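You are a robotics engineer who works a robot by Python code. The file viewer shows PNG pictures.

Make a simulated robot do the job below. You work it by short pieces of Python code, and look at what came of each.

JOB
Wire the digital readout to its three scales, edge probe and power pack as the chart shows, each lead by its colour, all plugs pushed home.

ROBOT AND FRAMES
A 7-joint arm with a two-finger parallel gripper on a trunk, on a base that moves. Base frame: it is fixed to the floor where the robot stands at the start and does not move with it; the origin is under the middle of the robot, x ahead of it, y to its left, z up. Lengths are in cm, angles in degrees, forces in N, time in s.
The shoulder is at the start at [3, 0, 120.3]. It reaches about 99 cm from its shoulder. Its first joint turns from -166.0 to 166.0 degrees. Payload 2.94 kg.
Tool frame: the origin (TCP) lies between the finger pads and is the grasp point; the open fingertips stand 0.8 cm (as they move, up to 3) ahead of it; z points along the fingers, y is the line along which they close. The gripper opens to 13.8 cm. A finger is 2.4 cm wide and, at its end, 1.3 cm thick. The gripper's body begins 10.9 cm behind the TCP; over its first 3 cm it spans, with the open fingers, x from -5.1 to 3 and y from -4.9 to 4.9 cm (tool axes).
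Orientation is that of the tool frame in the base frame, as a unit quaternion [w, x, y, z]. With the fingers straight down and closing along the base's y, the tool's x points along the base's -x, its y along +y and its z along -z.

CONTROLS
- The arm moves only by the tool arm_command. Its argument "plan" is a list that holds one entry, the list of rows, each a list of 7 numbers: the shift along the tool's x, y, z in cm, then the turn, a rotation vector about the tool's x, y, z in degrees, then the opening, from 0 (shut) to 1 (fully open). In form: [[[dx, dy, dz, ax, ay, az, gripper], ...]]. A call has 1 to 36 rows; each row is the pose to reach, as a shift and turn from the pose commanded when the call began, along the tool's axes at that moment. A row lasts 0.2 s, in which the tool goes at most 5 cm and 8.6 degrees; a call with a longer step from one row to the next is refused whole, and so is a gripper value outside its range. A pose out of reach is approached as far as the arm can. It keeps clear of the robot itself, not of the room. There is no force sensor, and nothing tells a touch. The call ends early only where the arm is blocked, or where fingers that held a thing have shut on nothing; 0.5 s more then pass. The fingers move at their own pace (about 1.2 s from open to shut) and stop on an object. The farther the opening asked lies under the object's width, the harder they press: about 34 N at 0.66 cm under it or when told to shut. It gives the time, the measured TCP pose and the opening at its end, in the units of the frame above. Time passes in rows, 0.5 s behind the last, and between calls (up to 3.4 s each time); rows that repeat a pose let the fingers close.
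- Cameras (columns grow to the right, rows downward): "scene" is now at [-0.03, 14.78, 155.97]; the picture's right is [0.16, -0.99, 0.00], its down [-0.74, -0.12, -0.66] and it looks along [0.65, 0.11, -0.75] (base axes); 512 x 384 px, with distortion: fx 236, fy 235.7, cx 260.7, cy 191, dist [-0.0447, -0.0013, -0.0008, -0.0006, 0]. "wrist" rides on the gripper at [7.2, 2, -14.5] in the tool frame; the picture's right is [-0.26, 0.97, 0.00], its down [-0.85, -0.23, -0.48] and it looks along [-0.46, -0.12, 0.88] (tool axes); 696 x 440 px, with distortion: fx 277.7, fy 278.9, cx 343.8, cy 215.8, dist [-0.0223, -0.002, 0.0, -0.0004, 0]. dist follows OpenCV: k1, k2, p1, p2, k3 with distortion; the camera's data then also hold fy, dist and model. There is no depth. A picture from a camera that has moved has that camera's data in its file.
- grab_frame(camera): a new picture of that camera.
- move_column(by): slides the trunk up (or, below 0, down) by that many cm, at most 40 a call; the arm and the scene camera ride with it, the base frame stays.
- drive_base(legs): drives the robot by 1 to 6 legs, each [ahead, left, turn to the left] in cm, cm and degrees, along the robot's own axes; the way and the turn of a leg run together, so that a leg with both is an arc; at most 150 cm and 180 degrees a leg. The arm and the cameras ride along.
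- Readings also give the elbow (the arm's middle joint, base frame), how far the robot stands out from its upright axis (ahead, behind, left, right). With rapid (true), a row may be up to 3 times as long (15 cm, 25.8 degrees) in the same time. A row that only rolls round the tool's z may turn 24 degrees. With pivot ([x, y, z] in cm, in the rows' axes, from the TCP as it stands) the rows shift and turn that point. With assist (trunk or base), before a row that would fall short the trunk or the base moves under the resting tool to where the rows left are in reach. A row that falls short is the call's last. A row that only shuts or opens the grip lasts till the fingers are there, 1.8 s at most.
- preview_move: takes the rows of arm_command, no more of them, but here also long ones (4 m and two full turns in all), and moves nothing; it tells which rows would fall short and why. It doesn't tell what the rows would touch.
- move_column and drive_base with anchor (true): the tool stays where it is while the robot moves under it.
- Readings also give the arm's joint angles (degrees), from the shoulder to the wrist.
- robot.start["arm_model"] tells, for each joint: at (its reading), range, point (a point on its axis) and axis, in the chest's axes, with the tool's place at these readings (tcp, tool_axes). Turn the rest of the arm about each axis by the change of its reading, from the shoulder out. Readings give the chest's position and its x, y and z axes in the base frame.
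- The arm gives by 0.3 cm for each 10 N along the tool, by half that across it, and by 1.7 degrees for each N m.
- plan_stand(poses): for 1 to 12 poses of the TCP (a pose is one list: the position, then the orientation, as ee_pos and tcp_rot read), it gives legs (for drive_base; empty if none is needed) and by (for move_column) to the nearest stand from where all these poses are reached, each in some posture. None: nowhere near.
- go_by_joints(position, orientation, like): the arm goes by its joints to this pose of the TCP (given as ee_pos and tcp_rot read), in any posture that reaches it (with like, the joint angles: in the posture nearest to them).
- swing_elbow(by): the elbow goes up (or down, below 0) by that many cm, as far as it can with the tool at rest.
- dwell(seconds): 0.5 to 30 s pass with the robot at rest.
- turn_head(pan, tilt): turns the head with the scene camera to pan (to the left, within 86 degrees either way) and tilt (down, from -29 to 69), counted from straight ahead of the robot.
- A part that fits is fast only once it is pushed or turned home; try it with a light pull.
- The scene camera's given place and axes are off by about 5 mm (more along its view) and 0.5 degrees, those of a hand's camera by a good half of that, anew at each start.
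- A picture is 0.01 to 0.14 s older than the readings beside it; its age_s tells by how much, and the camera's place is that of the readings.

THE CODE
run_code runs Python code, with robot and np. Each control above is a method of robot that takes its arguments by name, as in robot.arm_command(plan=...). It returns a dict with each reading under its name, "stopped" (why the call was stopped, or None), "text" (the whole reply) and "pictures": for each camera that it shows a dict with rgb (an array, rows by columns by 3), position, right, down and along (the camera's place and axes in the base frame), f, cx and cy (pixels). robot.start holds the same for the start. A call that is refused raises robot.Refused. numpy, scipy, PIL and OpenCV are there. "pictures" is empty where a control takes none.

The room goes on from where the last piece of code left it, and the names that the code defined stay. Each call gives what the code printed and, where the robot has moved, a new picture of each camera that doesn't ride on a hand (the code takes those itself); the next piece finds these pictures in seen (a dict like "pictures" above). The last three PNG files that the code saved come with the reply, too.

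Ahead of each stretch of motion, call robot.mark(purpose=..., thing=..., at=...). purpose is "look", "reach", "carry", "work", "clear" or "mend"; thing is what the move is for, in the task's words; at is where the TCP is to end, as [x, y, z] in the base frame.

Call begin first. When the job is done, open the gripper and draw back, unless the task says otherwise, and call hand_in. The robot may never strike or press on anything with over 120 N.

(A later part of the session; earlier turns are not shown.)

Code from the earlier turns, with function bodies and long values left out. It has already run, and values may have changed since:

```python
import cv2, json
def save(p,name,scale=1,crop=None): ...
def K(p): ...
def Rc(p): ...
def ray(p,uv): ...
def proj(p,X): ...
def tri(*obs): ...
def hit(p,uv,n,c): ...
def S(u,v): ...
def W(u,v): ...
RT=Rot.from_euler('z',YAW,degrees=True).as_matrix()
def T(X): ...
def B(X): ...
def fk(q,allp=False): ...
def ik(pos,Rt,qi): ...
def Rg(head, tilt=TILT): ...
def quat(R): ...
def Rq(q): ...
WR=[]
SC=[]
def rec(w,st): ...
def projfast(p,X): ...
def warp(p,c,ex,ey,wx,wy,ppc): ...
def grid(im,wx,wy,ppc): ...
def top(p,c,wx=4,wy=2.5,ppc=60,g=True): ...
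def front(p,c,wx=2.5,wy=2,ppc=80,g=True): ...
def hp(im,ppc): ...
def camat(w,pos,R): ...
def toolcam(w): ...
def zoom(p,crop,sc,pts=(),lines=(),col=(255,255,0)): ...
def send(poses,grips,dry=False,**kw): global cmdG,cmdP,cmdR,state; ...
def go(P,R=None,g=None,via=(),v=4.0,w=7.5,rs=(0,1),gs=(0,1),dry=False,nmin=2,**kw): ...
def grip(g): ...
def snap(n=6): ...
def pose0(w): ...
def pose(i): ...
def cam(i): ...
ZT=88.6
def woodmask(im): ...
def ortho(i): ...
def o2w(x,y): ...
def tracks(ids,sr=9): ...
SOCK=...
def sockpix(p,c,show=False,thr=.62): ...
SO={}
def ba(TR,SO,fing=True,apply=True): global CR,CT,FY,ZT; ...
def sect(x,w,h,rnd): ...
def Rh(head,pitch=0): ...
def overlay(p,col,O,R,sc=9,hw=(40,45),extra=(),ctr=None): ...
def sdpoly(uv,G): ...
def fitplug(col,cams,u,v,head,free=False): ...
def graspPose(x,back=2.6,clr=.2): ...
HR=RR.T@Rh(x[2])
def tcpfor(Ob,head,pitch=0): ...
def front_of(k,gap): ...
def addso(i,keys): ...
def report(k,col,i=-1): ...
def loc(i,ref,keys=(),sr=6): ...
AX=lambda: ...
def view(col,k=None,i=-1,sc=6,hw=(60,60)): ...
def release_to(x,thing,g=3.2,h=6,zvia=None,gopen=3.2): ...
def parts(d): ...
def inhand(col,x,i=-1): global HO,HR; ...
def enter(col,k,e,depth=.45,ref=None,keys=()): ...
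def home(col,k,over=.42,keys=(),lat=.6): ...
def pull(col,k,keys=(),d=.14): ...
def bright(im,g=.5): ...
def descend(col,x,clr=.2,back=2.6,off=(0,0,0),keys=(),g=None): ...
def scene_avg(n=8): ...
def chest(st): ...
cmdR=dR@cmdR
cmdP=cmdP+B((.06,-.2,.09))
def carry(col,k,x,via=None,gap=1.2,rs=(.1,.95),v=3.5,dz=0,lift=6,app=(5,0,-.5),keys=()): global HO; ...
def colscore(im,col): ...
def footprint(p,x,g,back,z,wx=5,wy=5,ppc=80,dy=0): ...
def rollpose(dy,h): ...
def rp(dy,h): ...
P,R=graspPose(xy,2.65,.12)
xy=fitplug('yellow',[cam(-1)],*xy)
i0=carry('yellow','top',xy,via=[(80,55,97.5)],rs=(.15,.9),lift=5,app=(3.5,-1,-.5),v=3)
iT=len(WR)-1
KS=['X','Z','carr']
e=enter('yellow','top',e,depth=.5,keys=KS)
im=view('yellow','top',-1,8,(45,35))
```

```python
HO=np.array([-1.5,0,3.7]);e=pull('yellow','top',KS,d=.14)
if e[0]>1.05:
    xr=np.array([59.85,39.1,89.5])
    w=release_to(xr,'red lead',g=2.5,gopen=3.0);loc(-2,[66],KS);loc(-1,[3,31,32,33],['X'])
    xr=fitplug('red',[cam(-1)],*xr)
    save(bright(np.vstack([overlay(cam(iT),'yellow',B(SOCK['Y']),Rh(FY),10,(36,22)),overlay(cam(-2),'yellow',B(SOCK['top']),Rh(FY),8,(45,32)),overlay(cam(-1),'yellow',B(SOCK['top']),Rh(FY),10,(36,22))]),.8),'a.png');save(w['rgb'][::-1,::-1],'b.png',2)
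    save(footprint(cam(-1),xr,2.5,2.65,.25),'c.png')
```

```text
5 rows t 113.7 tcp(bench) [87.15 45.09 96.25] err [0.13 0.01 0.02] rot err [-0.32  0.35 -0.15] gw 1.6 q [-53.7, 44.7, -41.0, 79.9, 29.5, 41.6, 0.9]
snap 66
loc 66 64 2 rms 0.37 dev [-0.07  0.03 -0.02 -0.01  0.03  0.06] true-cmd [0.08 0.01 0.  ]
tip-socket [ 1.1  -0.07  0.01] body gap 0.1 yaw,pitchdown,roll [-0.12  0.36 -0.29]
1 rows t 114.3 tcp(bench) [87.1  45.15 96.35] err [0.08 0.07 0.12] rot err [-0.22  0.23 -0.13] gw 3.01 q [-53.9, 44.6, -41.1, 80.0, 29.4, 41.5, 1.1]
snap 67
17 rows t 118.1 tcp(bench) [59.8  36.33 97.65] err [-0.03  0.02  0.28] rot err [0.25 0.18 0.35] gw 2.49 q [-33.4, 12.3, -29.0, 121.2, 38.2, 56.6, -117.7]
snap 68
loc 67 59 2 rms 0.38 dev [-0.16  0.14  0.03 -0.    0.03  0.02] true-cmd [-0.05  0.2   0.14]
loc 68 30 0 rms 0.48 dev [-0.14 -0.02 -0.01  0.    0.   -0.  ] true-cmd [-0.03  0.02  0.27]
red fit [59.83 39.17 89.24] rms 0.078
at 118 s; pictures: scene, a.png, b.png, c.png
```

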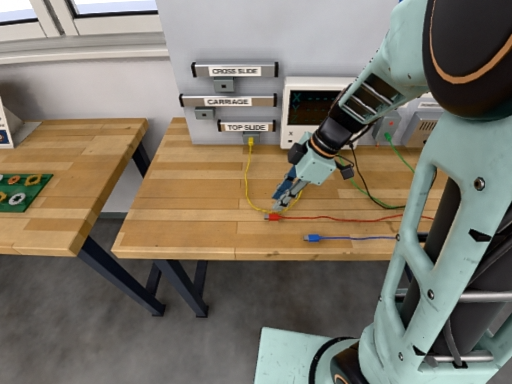

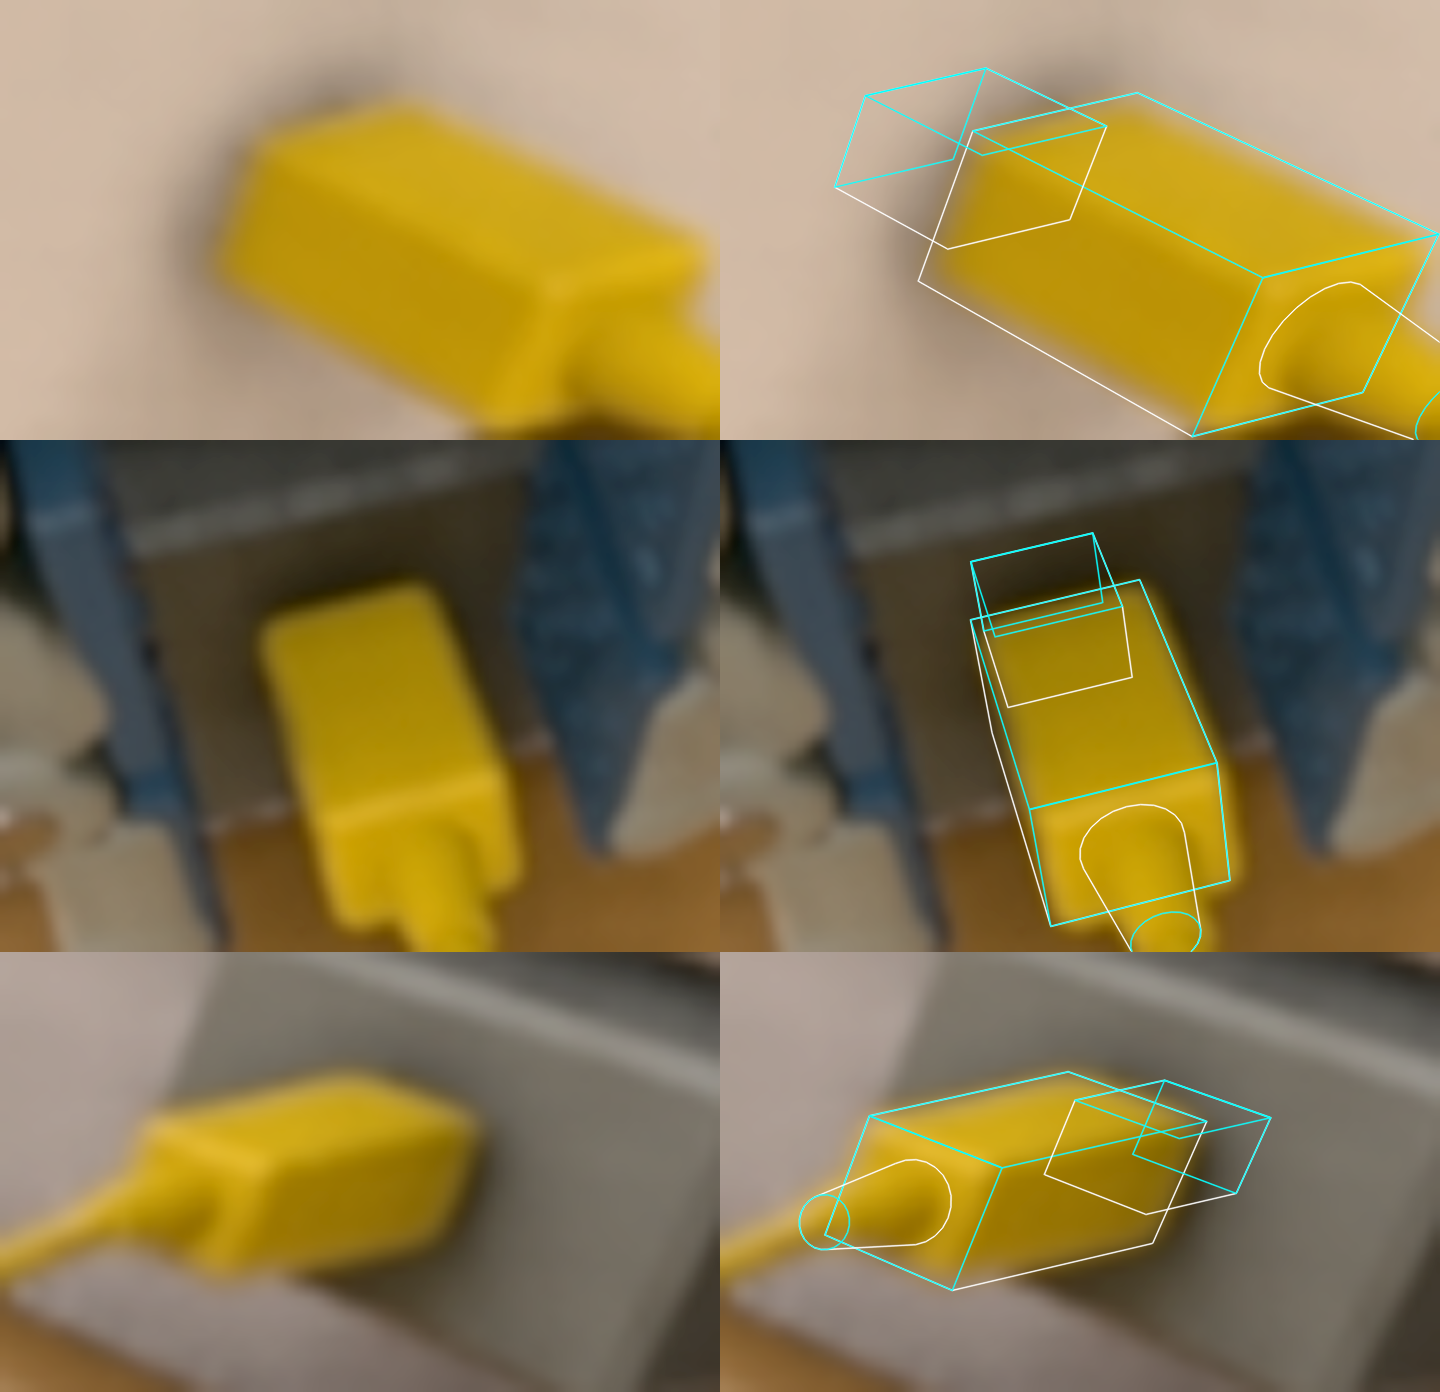

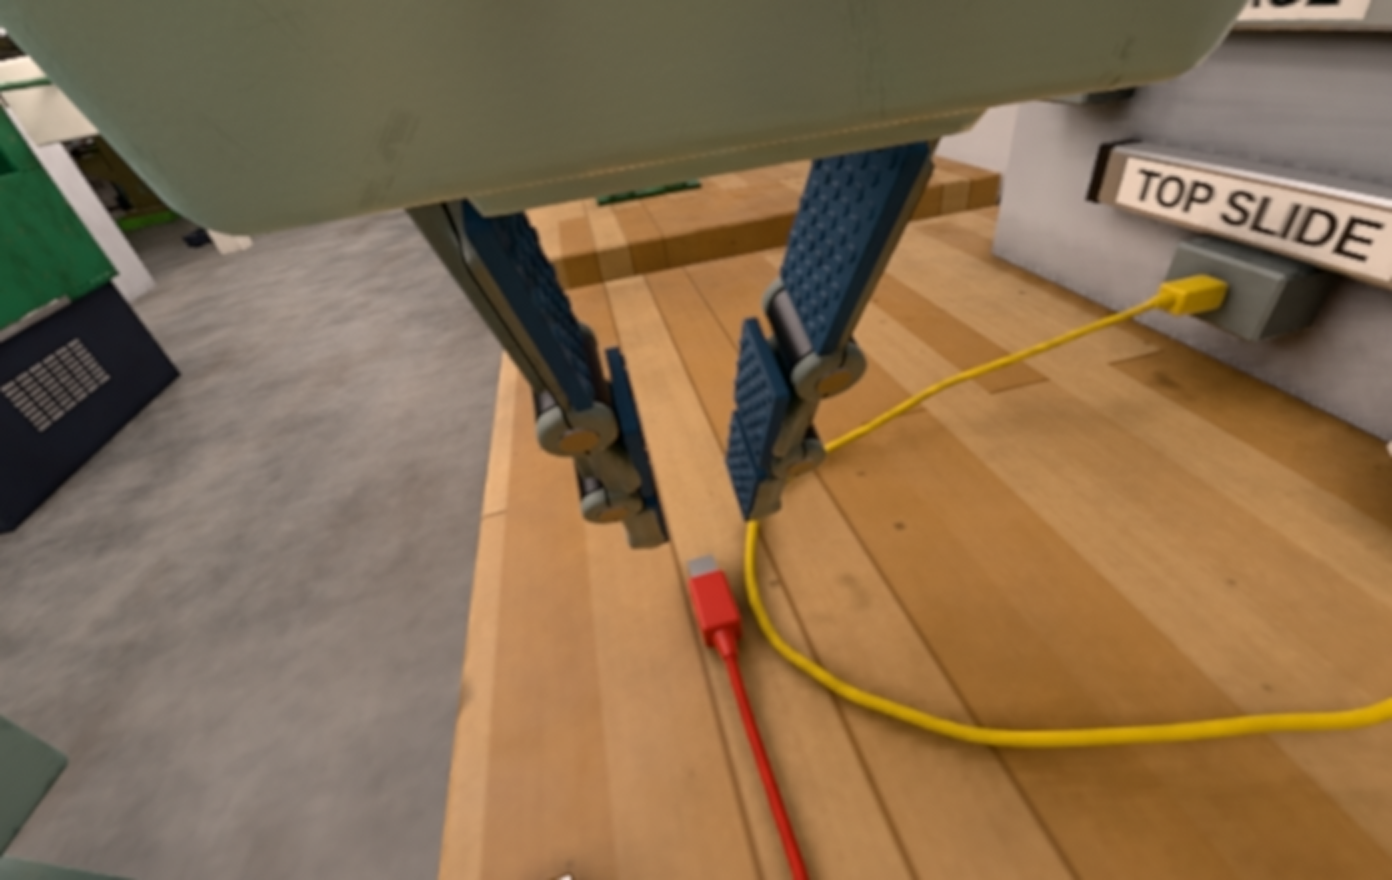

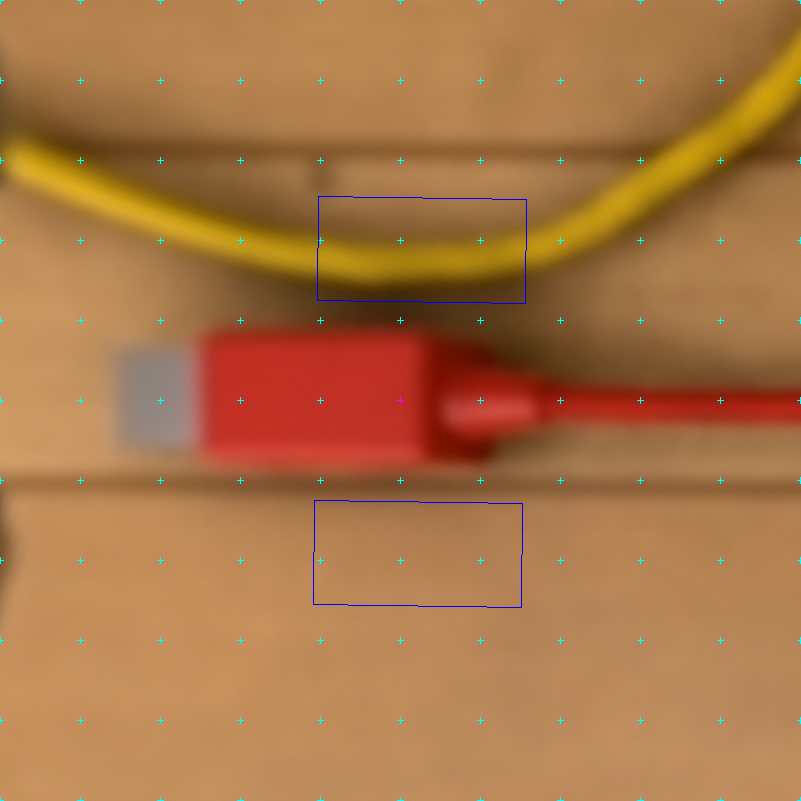

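```python
xr=descend('red',xr,clr=.27,back=2.6)
X=hit(cam(1),SO['cross',1],RT[:,0],90.14);SOCK['cross']=T(X);print(SOCK['cross'])
X,r=tri(*[(cam(i),uv) for (a,i),uv in SO.items() if a=='carr']);print(T(X),r);SOCK['carr']=T(X)
P,R=tcpfor(front_of('cross',-.8),FY);go(P,R,via=[cmdP+[0,0,7],B((66,50,108)),P-B((9,0,0))],rs=(.1,.9),dry=True)
```

```text
4 rows t 119.4 tcp(bench) [59.78 36.36 91.6 ] err [0.03 0.06 0.16] rot err [0.23 0.14 0.02] gw 2.49 q [-30.1, 19.0, -25.9, 124.9, 46.0, 49.8, -126.9]
snap 69
loc 69 14 0 rms 0.41 dev [-0.13 -0.06  0.05  0.   -0.   -0.  ] true-cmd [-0.09  0.01  0.17]
red fit [59.8  39.09 89.01] rms 0.098
plug in tool [-1.25 -0.1   3.91] [-0.91 -0.    0.42] yaw off -0.1 corner h 0.44
[ 90.14  52.59 112.55]
[ 90.16  60.08 103.07] [array([0.1, 0. ]), array([0., 0.]), array([-0.2, -0. ])]
18 every row is in reach
at 119 s; pictures: scene, a.png
```

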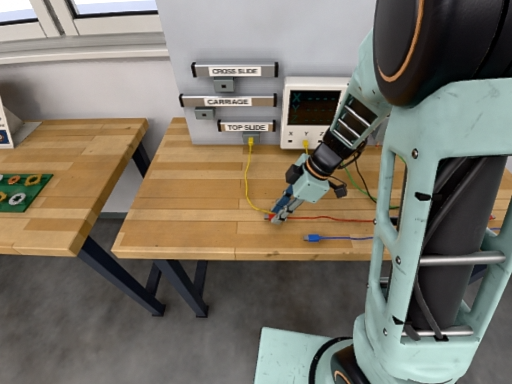

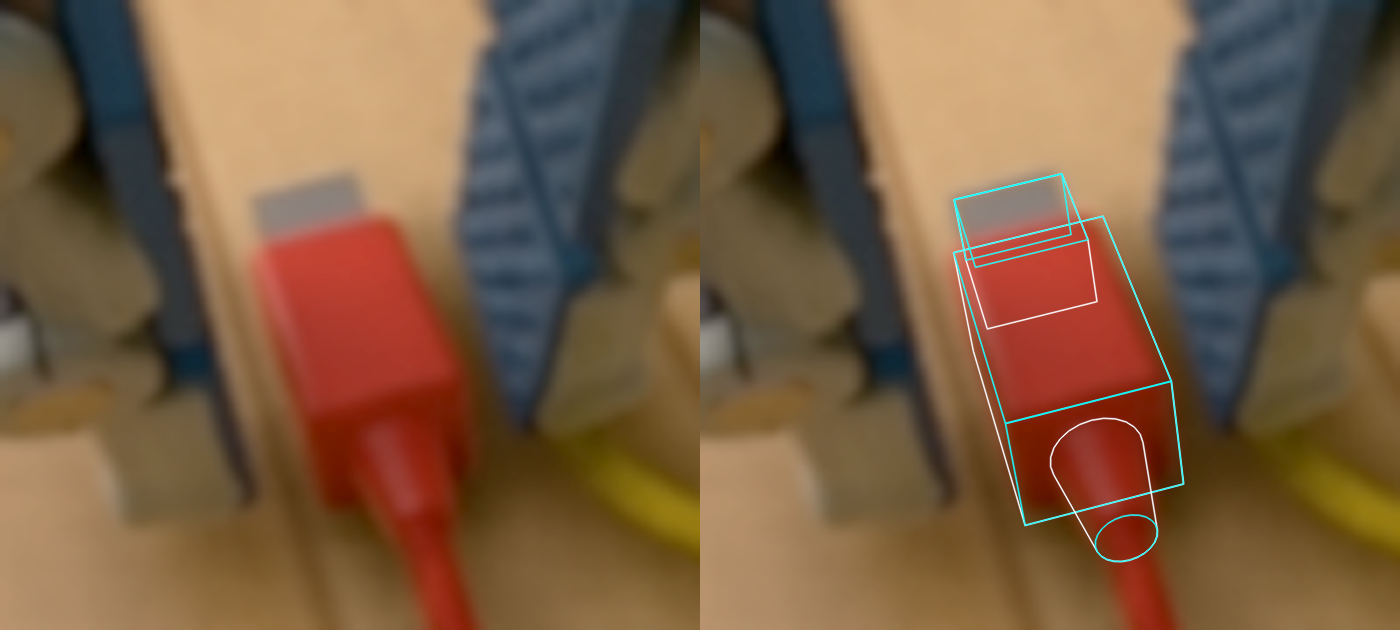

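```python
xr[1]=39.17
i0=carry('red','cross',xr,via=[(63,50,107)],rs=(.15,.88),lift=7,app=(9,0,0),v=3.3,gap=1.4);loc(-1,[3,32,63],['carr']);e=report('cross','red')
save(bright(np.vstack([view('red',None,i0,8,(45,35)),view('red','cross',-1,8,(45,45))]),.7),'a.png');save(WR[-1]['rgb'][::-1,::-1],'b.png',2)
def sockview(i,k):
    im=front(cam(i),SOCK[k],2,1.5,160);cv2.rectangle(im,(320-104,240-72),(320+104,240+72),(0,255,0),1);return bright(im,.7)
save(np.hstack([sockview(iT,'top'),sockview(-1,'cross')]),'c.png')
```

```text
1 rows t 120.1 tcp(bench) [59.67 36.41 91.55] err [-0.08  0.12  0.11] rot err [ 0.23  0.   -0.09] gw 1.61 q [-30.1, 19.0, -25.9, 124.9, 46.1, 49.7, -127.0]
snap 70
loc 70 32 0 rms 0.46 dev [-0.11 -0.12  0.01 -0.01  0.01  0.01] true-cmd [-0.1   0.01  0.09]
plug in tool [-1.35 -0.11  3.87] [-0.91 -0.    0.43] yaw off -0.0 corner h 0.36
20 rows t 124.9 tcp(bench) [ 84.69  52.84 115.4 ] err [ 0.01  0.31 -0.03] rot err [-0.08  0.02  0.27] gw 1.61 q [-43.7, 35.1, -14.7, 54.5, -2.0, 68.3, 25.0]
snap 71
loc 71 41 1 rms 0.35 dev [ 0.02  0.04  0.11  0.01  0.   -0.01] true-cmd [-0.02  0.16  0.11]
tip-socket [-1.43  0.07  0.1 ] body gap 2.63 yaw,pitchdown,roll [ 0.16  0.12 -0.08]
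at 125 s; pictures: scene, a.png, b.png, c.png
```

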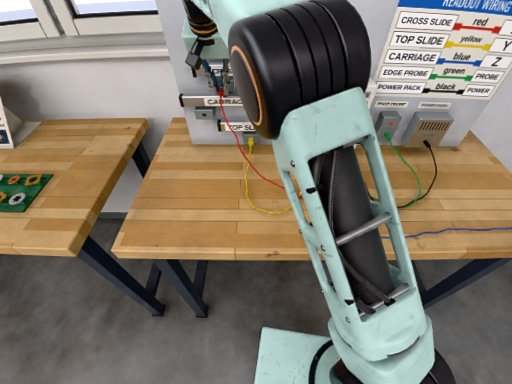

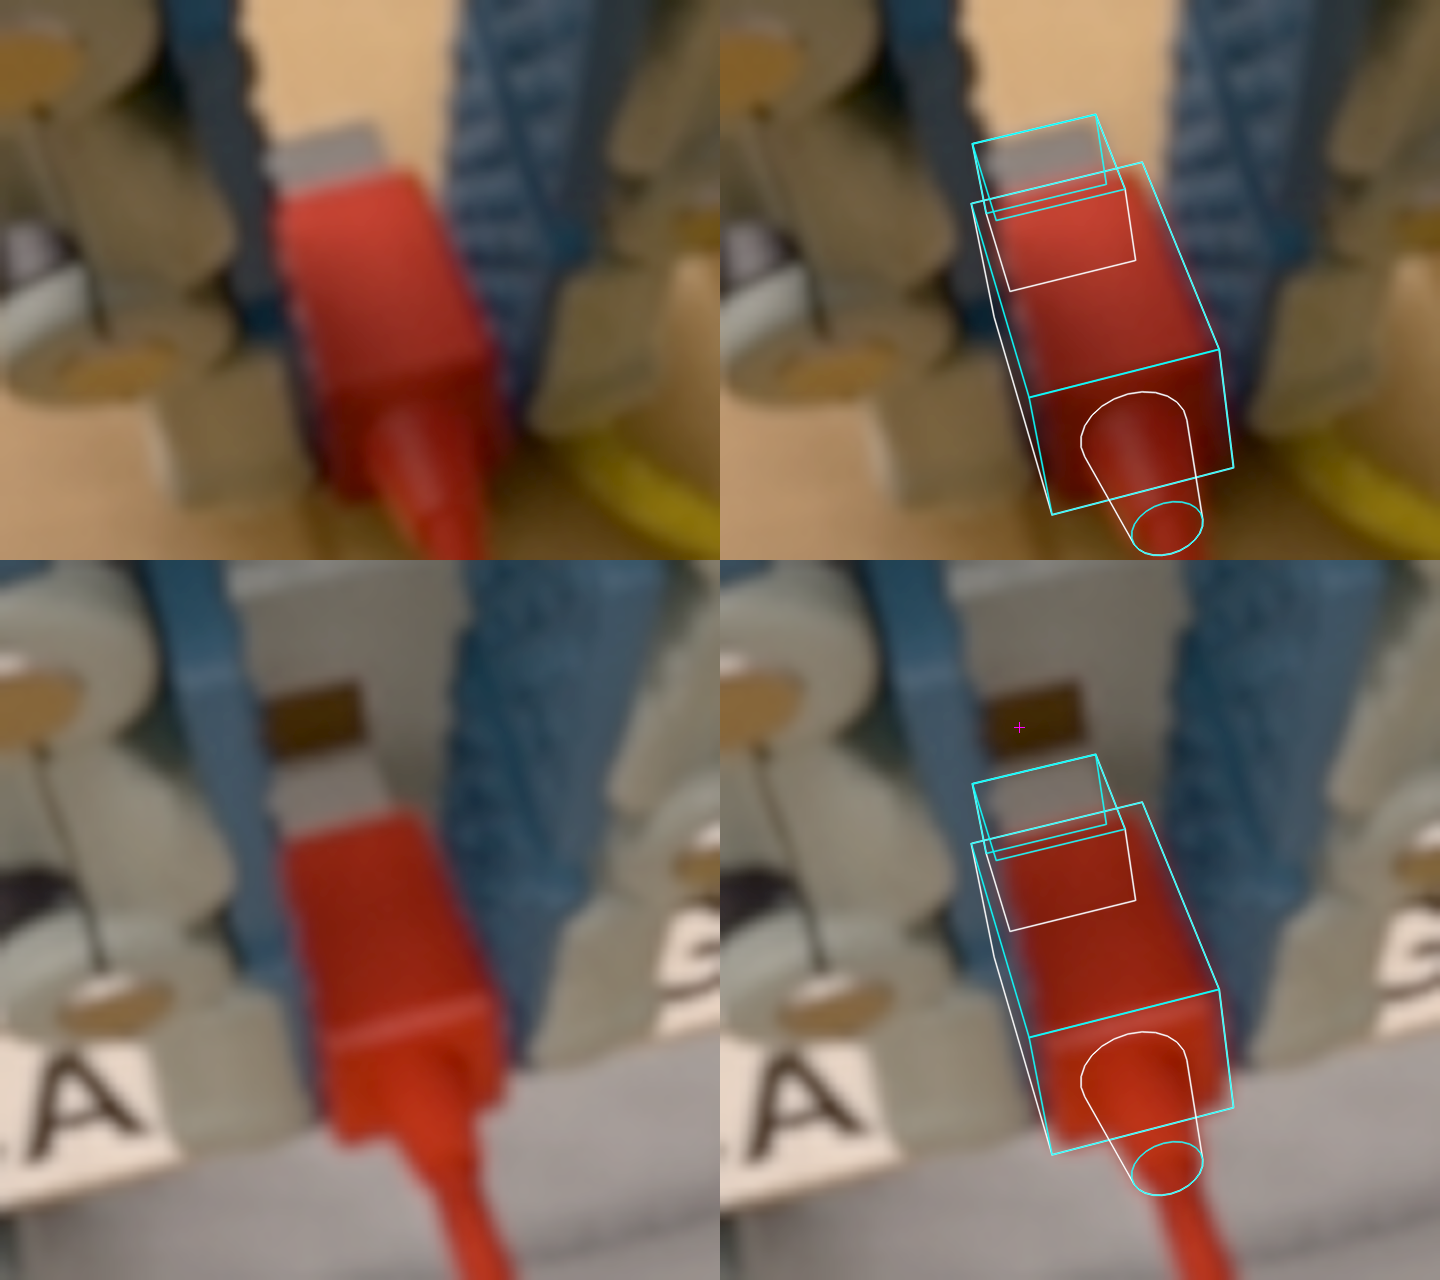

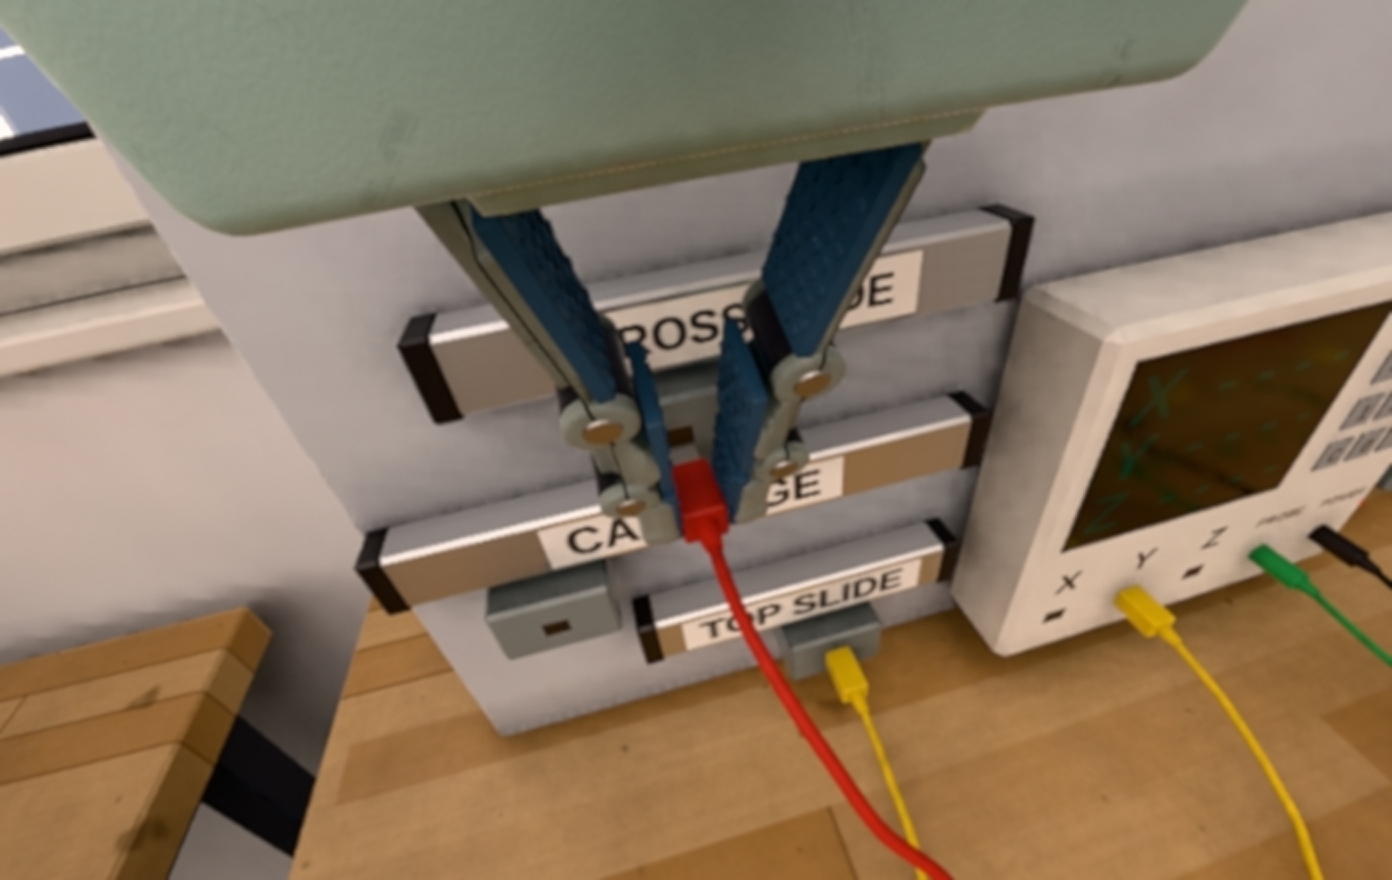

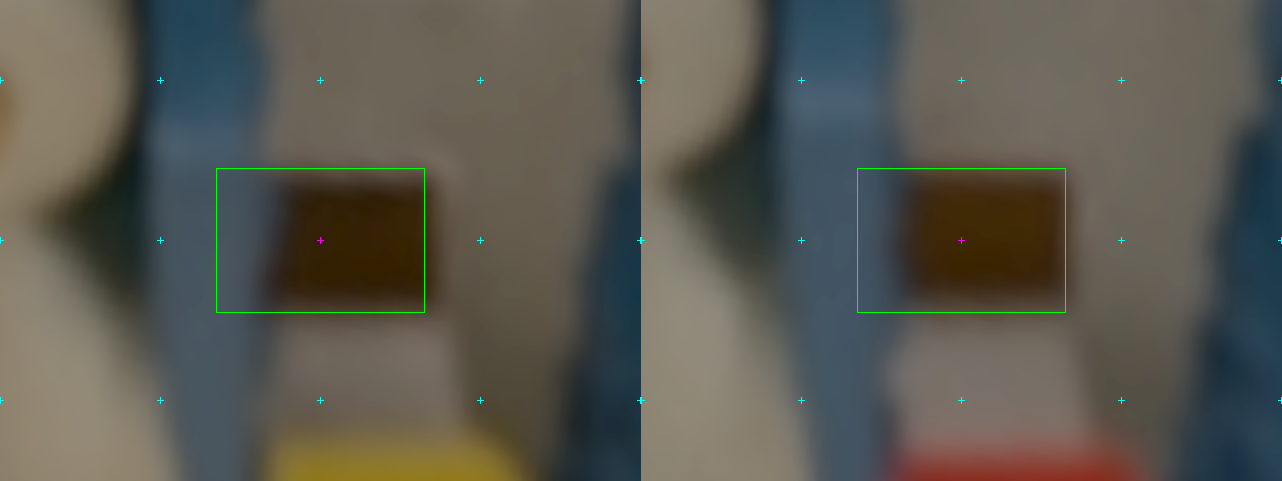

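```python
SOCK['top']=np.array([90.05,45.05,93.52]);SOCK['cross']=np.array([90.11,52.57,112.59])
HO=HO-.04*HR[:,2];KS=['carr','X','Z'];snap();loc(-1,[3,32,63],KS);e=report('cross','red');e[1]-=.04
e=enter('red','cross',e,depth=.55,keys=KS)
im=view('red','cross',-1,8,(45,35))
if e[0]>.25:
    home('red','cross',over=.8,keys=KS,lat=.6)
save(bright(np.vstack([im,view('red','cross',-1,8,(45,35))]),.7),'a.png')
```

```text
snap 72
loc 72 52 3 rms 0.35 dev [ 0.03  0.05  0.11  0.01  0.02 -0.01] true-cmd [-0.02  0.16  0.1 ]
tip-socket [-1.4   0.09  0.01] body gap 2.6 yaw,pitchdown,roll [ 0.16  0.13 -0.08]
7 rows t 126.8 tcp(bench) [ 86.48  52.55 115.47] err [-0.14  0.08  0.04] rot err [-0.06  0.26  0.26] gw 1.61 q [-41.6, 39.4, -14.1, 47.1, -0.9, 71.6, 23.9]
snap 73
loc 73 22 3 rms 0.55 dev [-0.2  -0.01  0.11  0.01  0.05 -0.08] true-cmd [-0.29  0.09  0.15]
tip-socket [ 0.26 -0.05  0.03] body gap 0.94 yaw,pitchdown,roll [ 0.07  0.44 -0.1 ]
tip-socket [ 0.26 -0.05  0.03] body gap 0.94 yaw,pitchdown,roll [ 0.07  0.44 -0.1 ]
7 rows t 128.3 tcp(bench) [ 87.19  52.62 115.53] err [-0.87  0.13  0.12] rot err [-0.38  1.24 -0.06] gw 1.61 q [-40.0, 43.2, -13.6, 40.1, -0.2, 75.7, 23.2]
snap 74
loc 74 27 3 rms 0.48 dev [-0.03  0.08  0.05  0.02  0.01 -0.01] true-cmd [-0.81  0.14  0.17]
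tip-socket [ 1.14  0.   -0.03] body gap 0.06 yaw,pitchdown,roll [-0.11  1.31 -0.37]
at 128 s; pictures: scene, a.png
```

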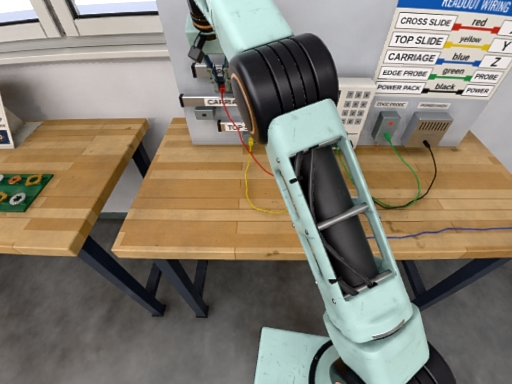

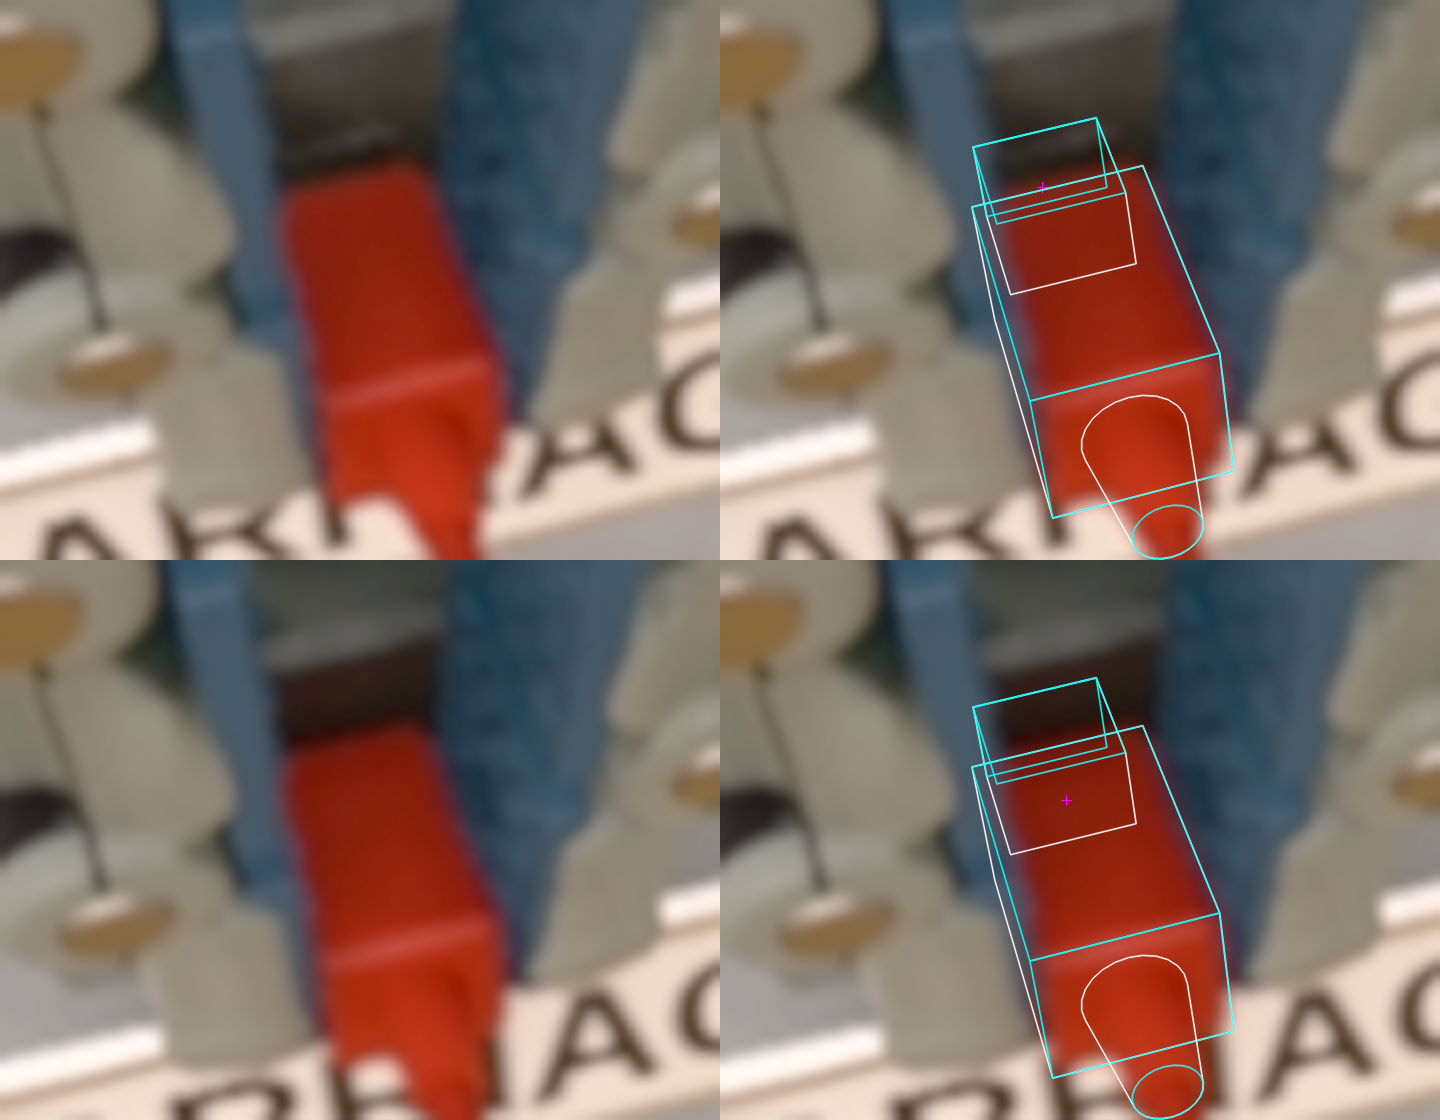

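```python
e=pull('red','cross',KS,d=.14)
s=scene_avg();save(s,'c.png',6,(220,110,450,270))
xrr=np.array([61.,17.,-120.])
P,R=graspPose(xrr);go(P+[0,0,11],R,via=[cmdP-7*cmdR[:,2]-B((5,0,0)),P+[0,0,20]],rs=(.2,.97),dry=True)
```

```text
5 rows t 129.4 tcp(bench) [ 87.06  52.55 115.43] err [-0.05  0.06  0.02] rot err [-0.05  0.13  0.16] gw 1.61 q [-41.0, 40.5, -13.9, 45.1, -0.8, 72.0, 23.6]
snap 75
loc 75 36 3 rms 0.36 dev [ 0.    0.06  0.03  0.02  0.02 -0.02] true-cmd [0.04 0.11 0.12]
tip-socket [1.1  0.01 0.  ] body gap 0.1 yaw,pitchdown,roll [ 0.03  0.1  -0.06]
23 every row is in reach
at 129 s; pictures: scene, c.png
```

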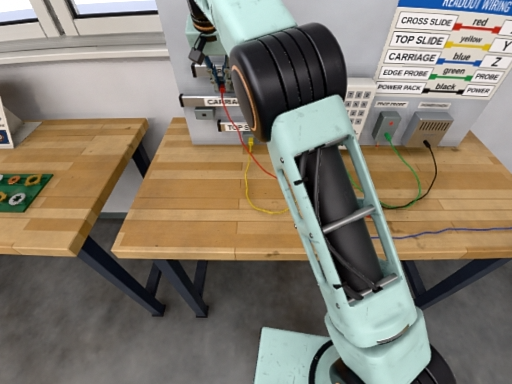

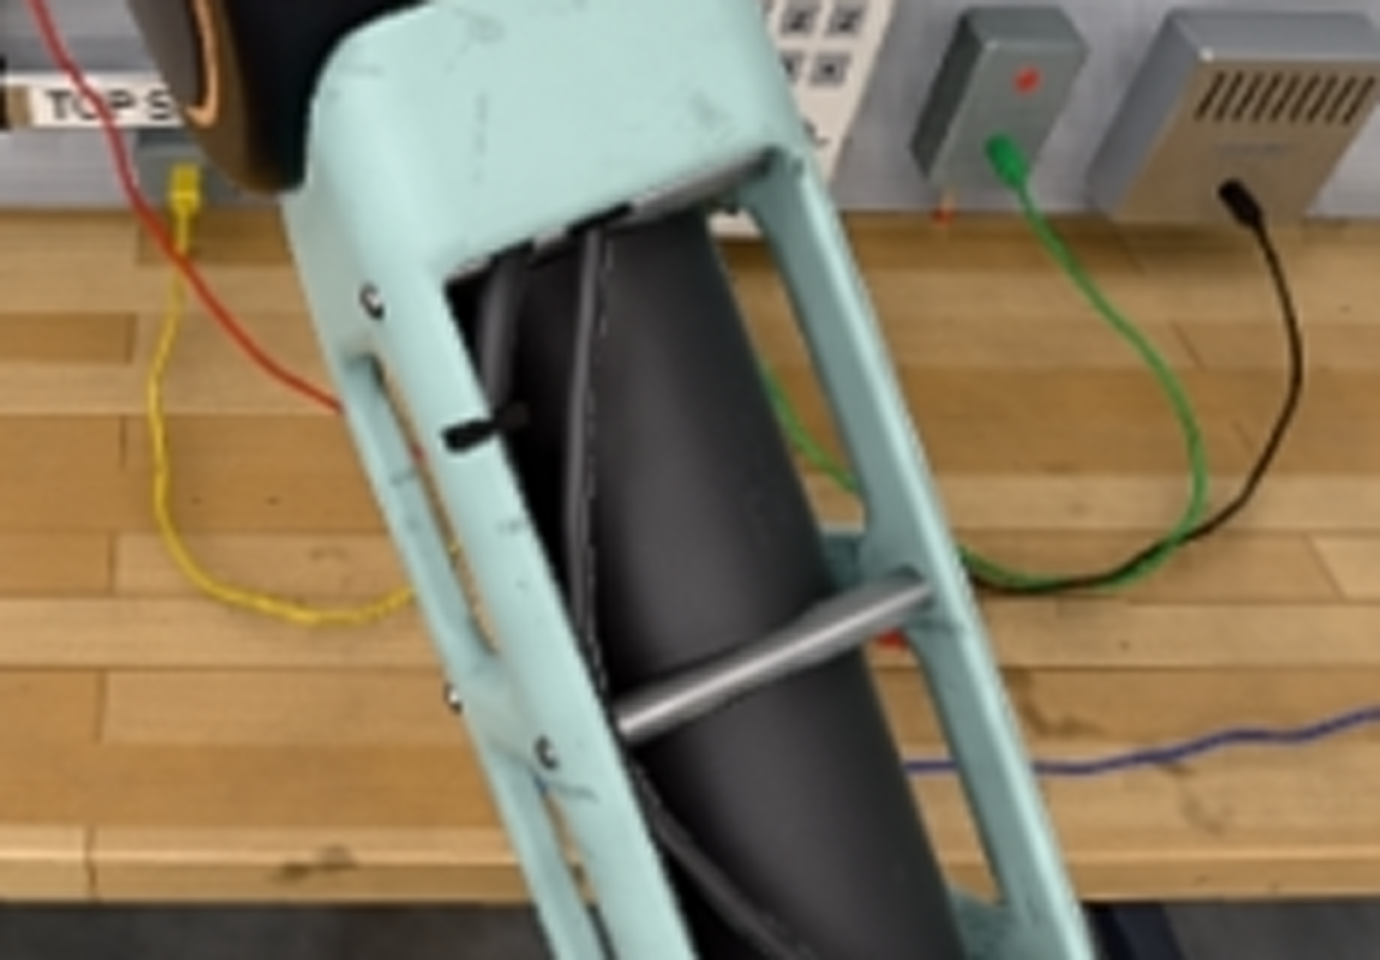

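```python
X=T(hit(s,(368.2,215.5),[0,0,1],ZT+.7));print(X)
xrr=np.array([X[0]-.2,X[1]-.8,-100.])
w=release_to(xrr,'red lead',g=3.0,gopen=3.0,h=7.5,zvia=112);loc(-2,[75],KS);loc(-1,[2,11,12])
xrr=fitplug('red',[cam(-1)],*xrr)
save(w['rgb'][::-1,::-1],'b.png',2)
save(bright(np.vstack([overlay(cam(-2),'red',B(SOCK['cross']),Rh(FY),8,(45,32)),overlay(cam(-1),'red',B((*xrr[:2],ZT+.68)),Rh(xrr[2]),8,(45,45))]),.8),'a.png')
```

```text
[60.49 10.07 88.63]
1 rows t 130.0 tcp(bench) [ 87.17  52.66 115.44] err [0.06 0.17 0.03] rot err [0.04 0.12 0.29] gw 2.99 q [-41.0, 40.7, -14.0, 44.8, -0.8, 72.3, 23.8]
snap 76
21 rows t 134.7 tcp(bench) [60.69 12.17 99.13] err [-0.08  0.15  0.26] rot err [ 0.04  0.26 -0.06] gw 2.99 q [-33.7, 15.7, -32.3, 114.6, -20.4, 55.6, 105.4]
snap 77
loc 76 47 3 rms 0.41 dev [-0.08  0.09  0.13  0.02  0.02 -0.09] true-cmd [-0.    0.23  0.13]
loc 77 19 0 rms 0.52 dev [ 0.08 -0.11 -0.13 -0.01  0.02 -0.01] true-cmd [-0.06  0.07  0.09]
red fit [  60.21    8.33 -104.46] rms 0.082
at 135 s; pictures: scene, b.png, a.png
```

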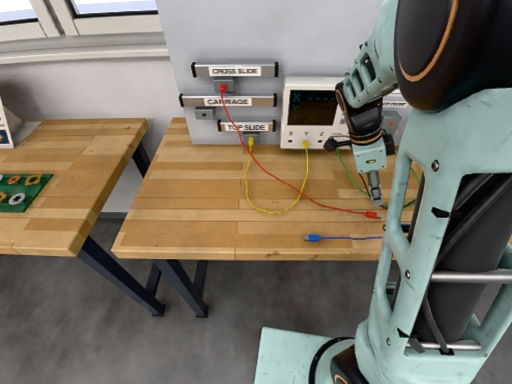

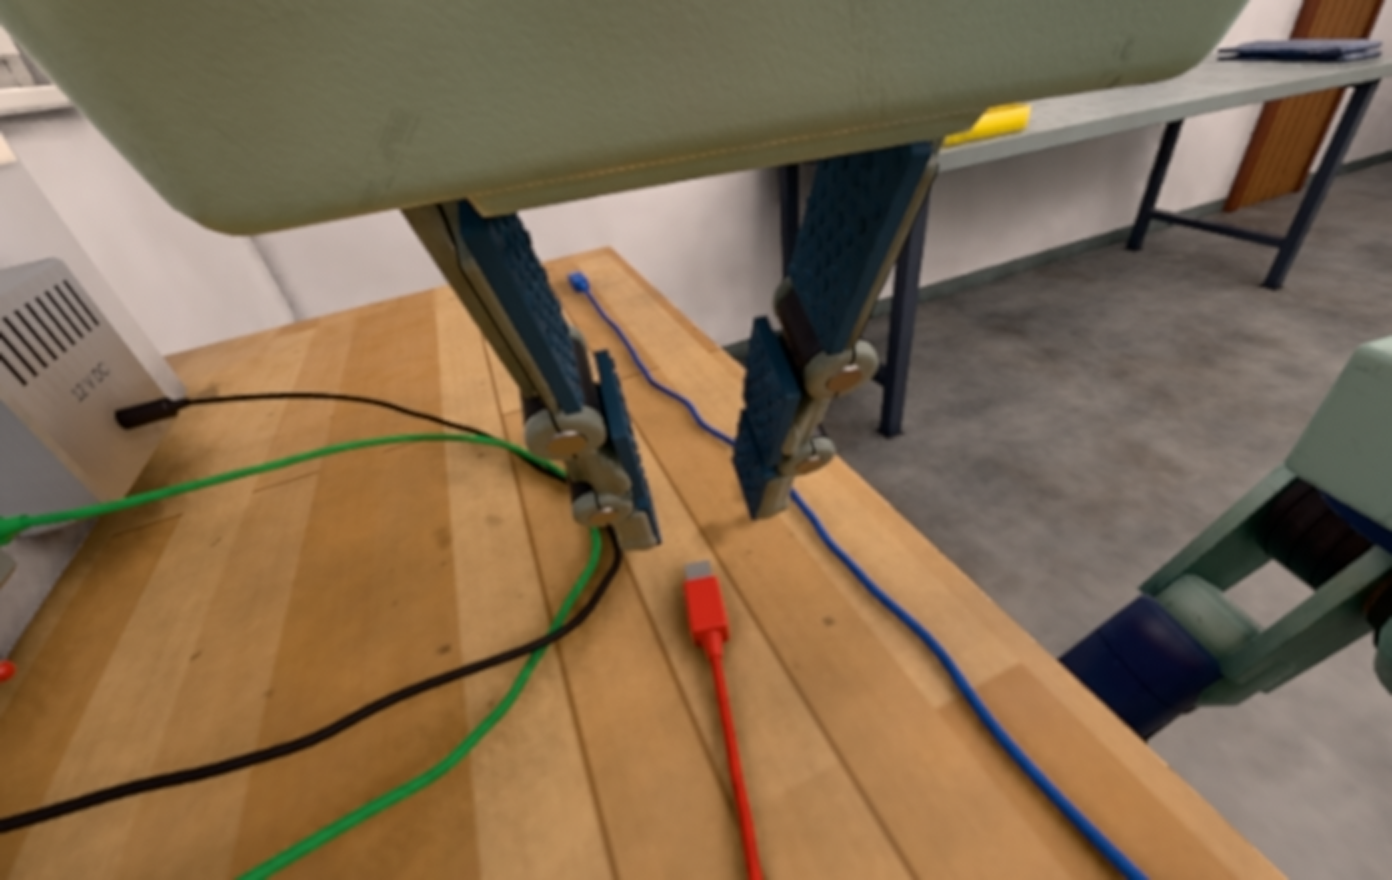

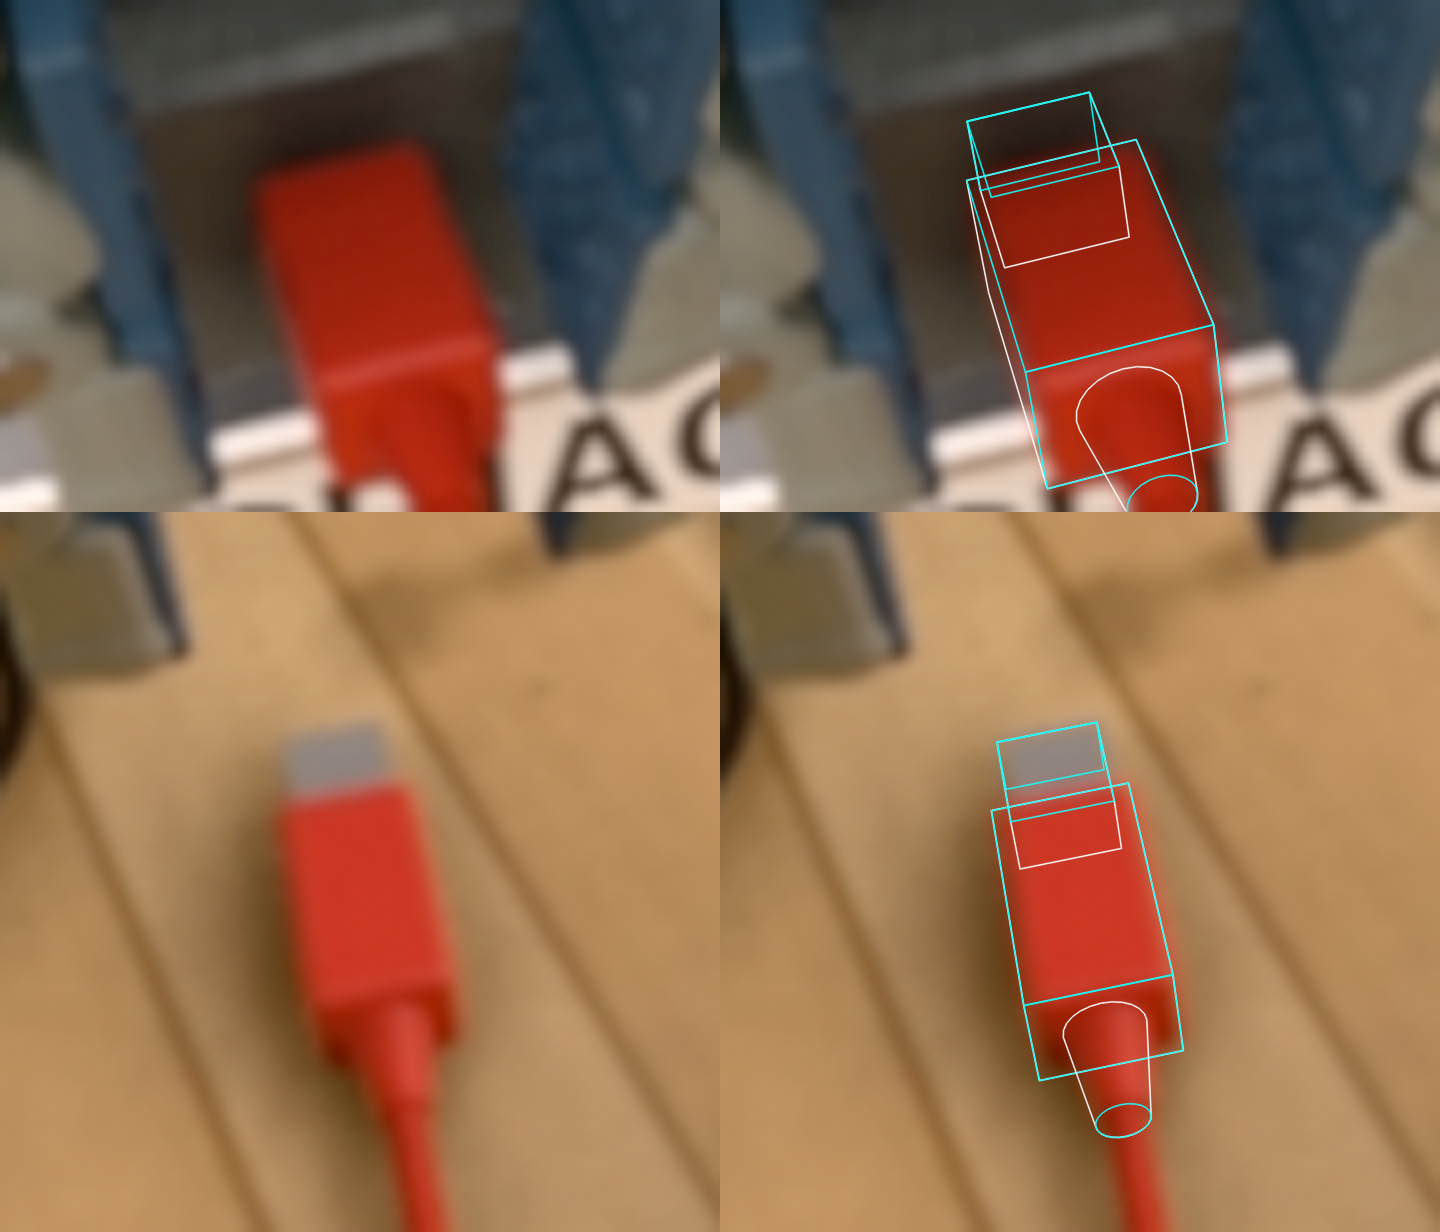

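```python
xrr=descend('red',xrr,clr=.1,back=2.65)
```

```text
5 rows t 136.1 tcp(bench) [60.97 11.11 91.27] err [ 0.09  0.11 -0.  ] rot err [ 0.07  0.44 -0.03] gw 2.99 q [-30.2, 26.1, -31.5, 116.0, -16.3, 45.9, 108.3]
snap 78
loc 78 13 0 rms 0.63 dev [ 0.09 -0.09  0.09 -0.01 -0.02 -0.01] true-cmd [0.15 0.02 0.18]
red fit [  60.2     8.41 -104.66] rms 0.1
plug in tool [-1.26 -0.13  3.74] [-0.91 -0.    0.42] yaw off -0.1 corner h 0.28
at 136 s; pictures: scene, a.png
```

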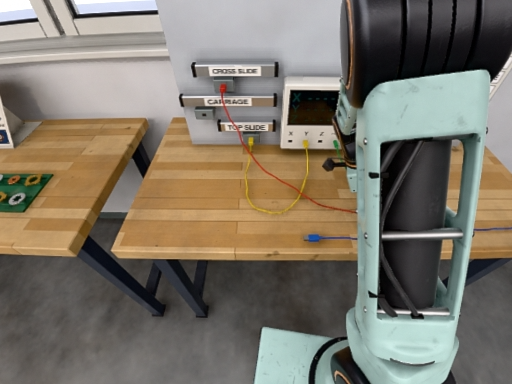

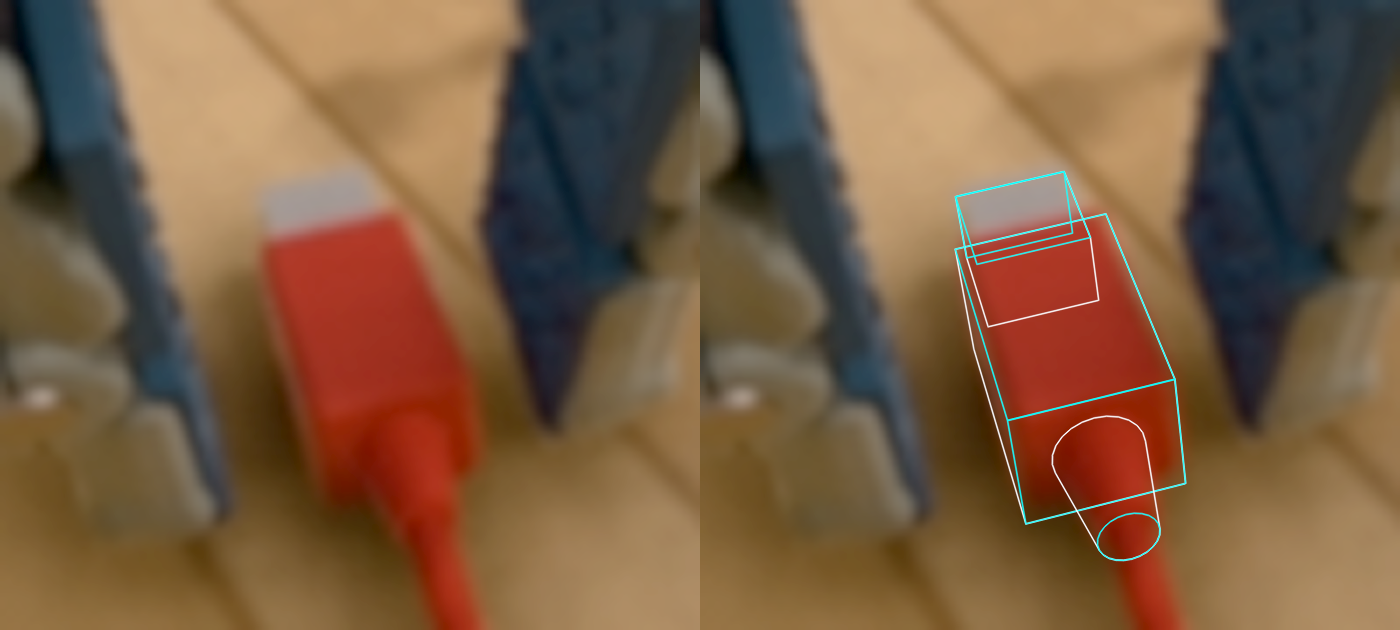

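```python
xrr[:2]+=.09*np.array([np.cos(np.radians(xrr[2])),np.sin(np.radians(xrr[2]))])
i0=carry('red','X',xrr,via=[(72,14,101.5),(79,24,103)],rs=(.08,.75),lift=7,app=(3.5,0,-3.5),v=3.3);HO=HO-.04*HR[:,2];KS=['Z','carr'];loc(-1,[44,63],KS);e=report('X','red')
save(bright(view('red','X',-1,8,(45,45)),.7),'a.png');save(WR[-1]['rgb'][::-1,::-1],'b.png',2);save(sockview(-1,'X'),'c.png')
```

```text
1 rows t 136.8 tcp(bench) [60.99 11.07 91.56] err [0.11 0.08 0.29] rot err [-0.03  0.38 -0.02] gw 1.66 q [-30.3, 26.0, -31.6, 115.9, -16.4, 46.0, 108.3]
snap 79
loc 79 31 0 rms 0.29 dev [ 0.03 -0.03 -0.06  0.    0.01  0.01] true-cmd [0.12 0.03 0.21]
plug in tool [-1.34 -0.1   3.8 ] [-0.91 -0.    0.42] yaw off -0.2 corner h 0.31
21 rows t 141.5 tcp(bench) [82.71 31.44 96.93] err [-0.01  0.08 -0.04] rot err [0.1  0.21 0.06] gw 1.62 q [-17.1, 27.2, -2.5, 97.8, -3.0, 30.4, 8.9]
snap 80
loc 80 46 1 rms 0.46 dev [ 0.06  0.1   0.02 -0.    0.01  0.01] true-cmd [ 0.07  0.09 -0.06]
tip-socket [-1.14 -0.01 -0.12] body gap 2.34 yaw,pitchdown,roll [-0.02  0.28  0.02]
at 141 s; pictures: scene, a.png, b.png, c.png
```

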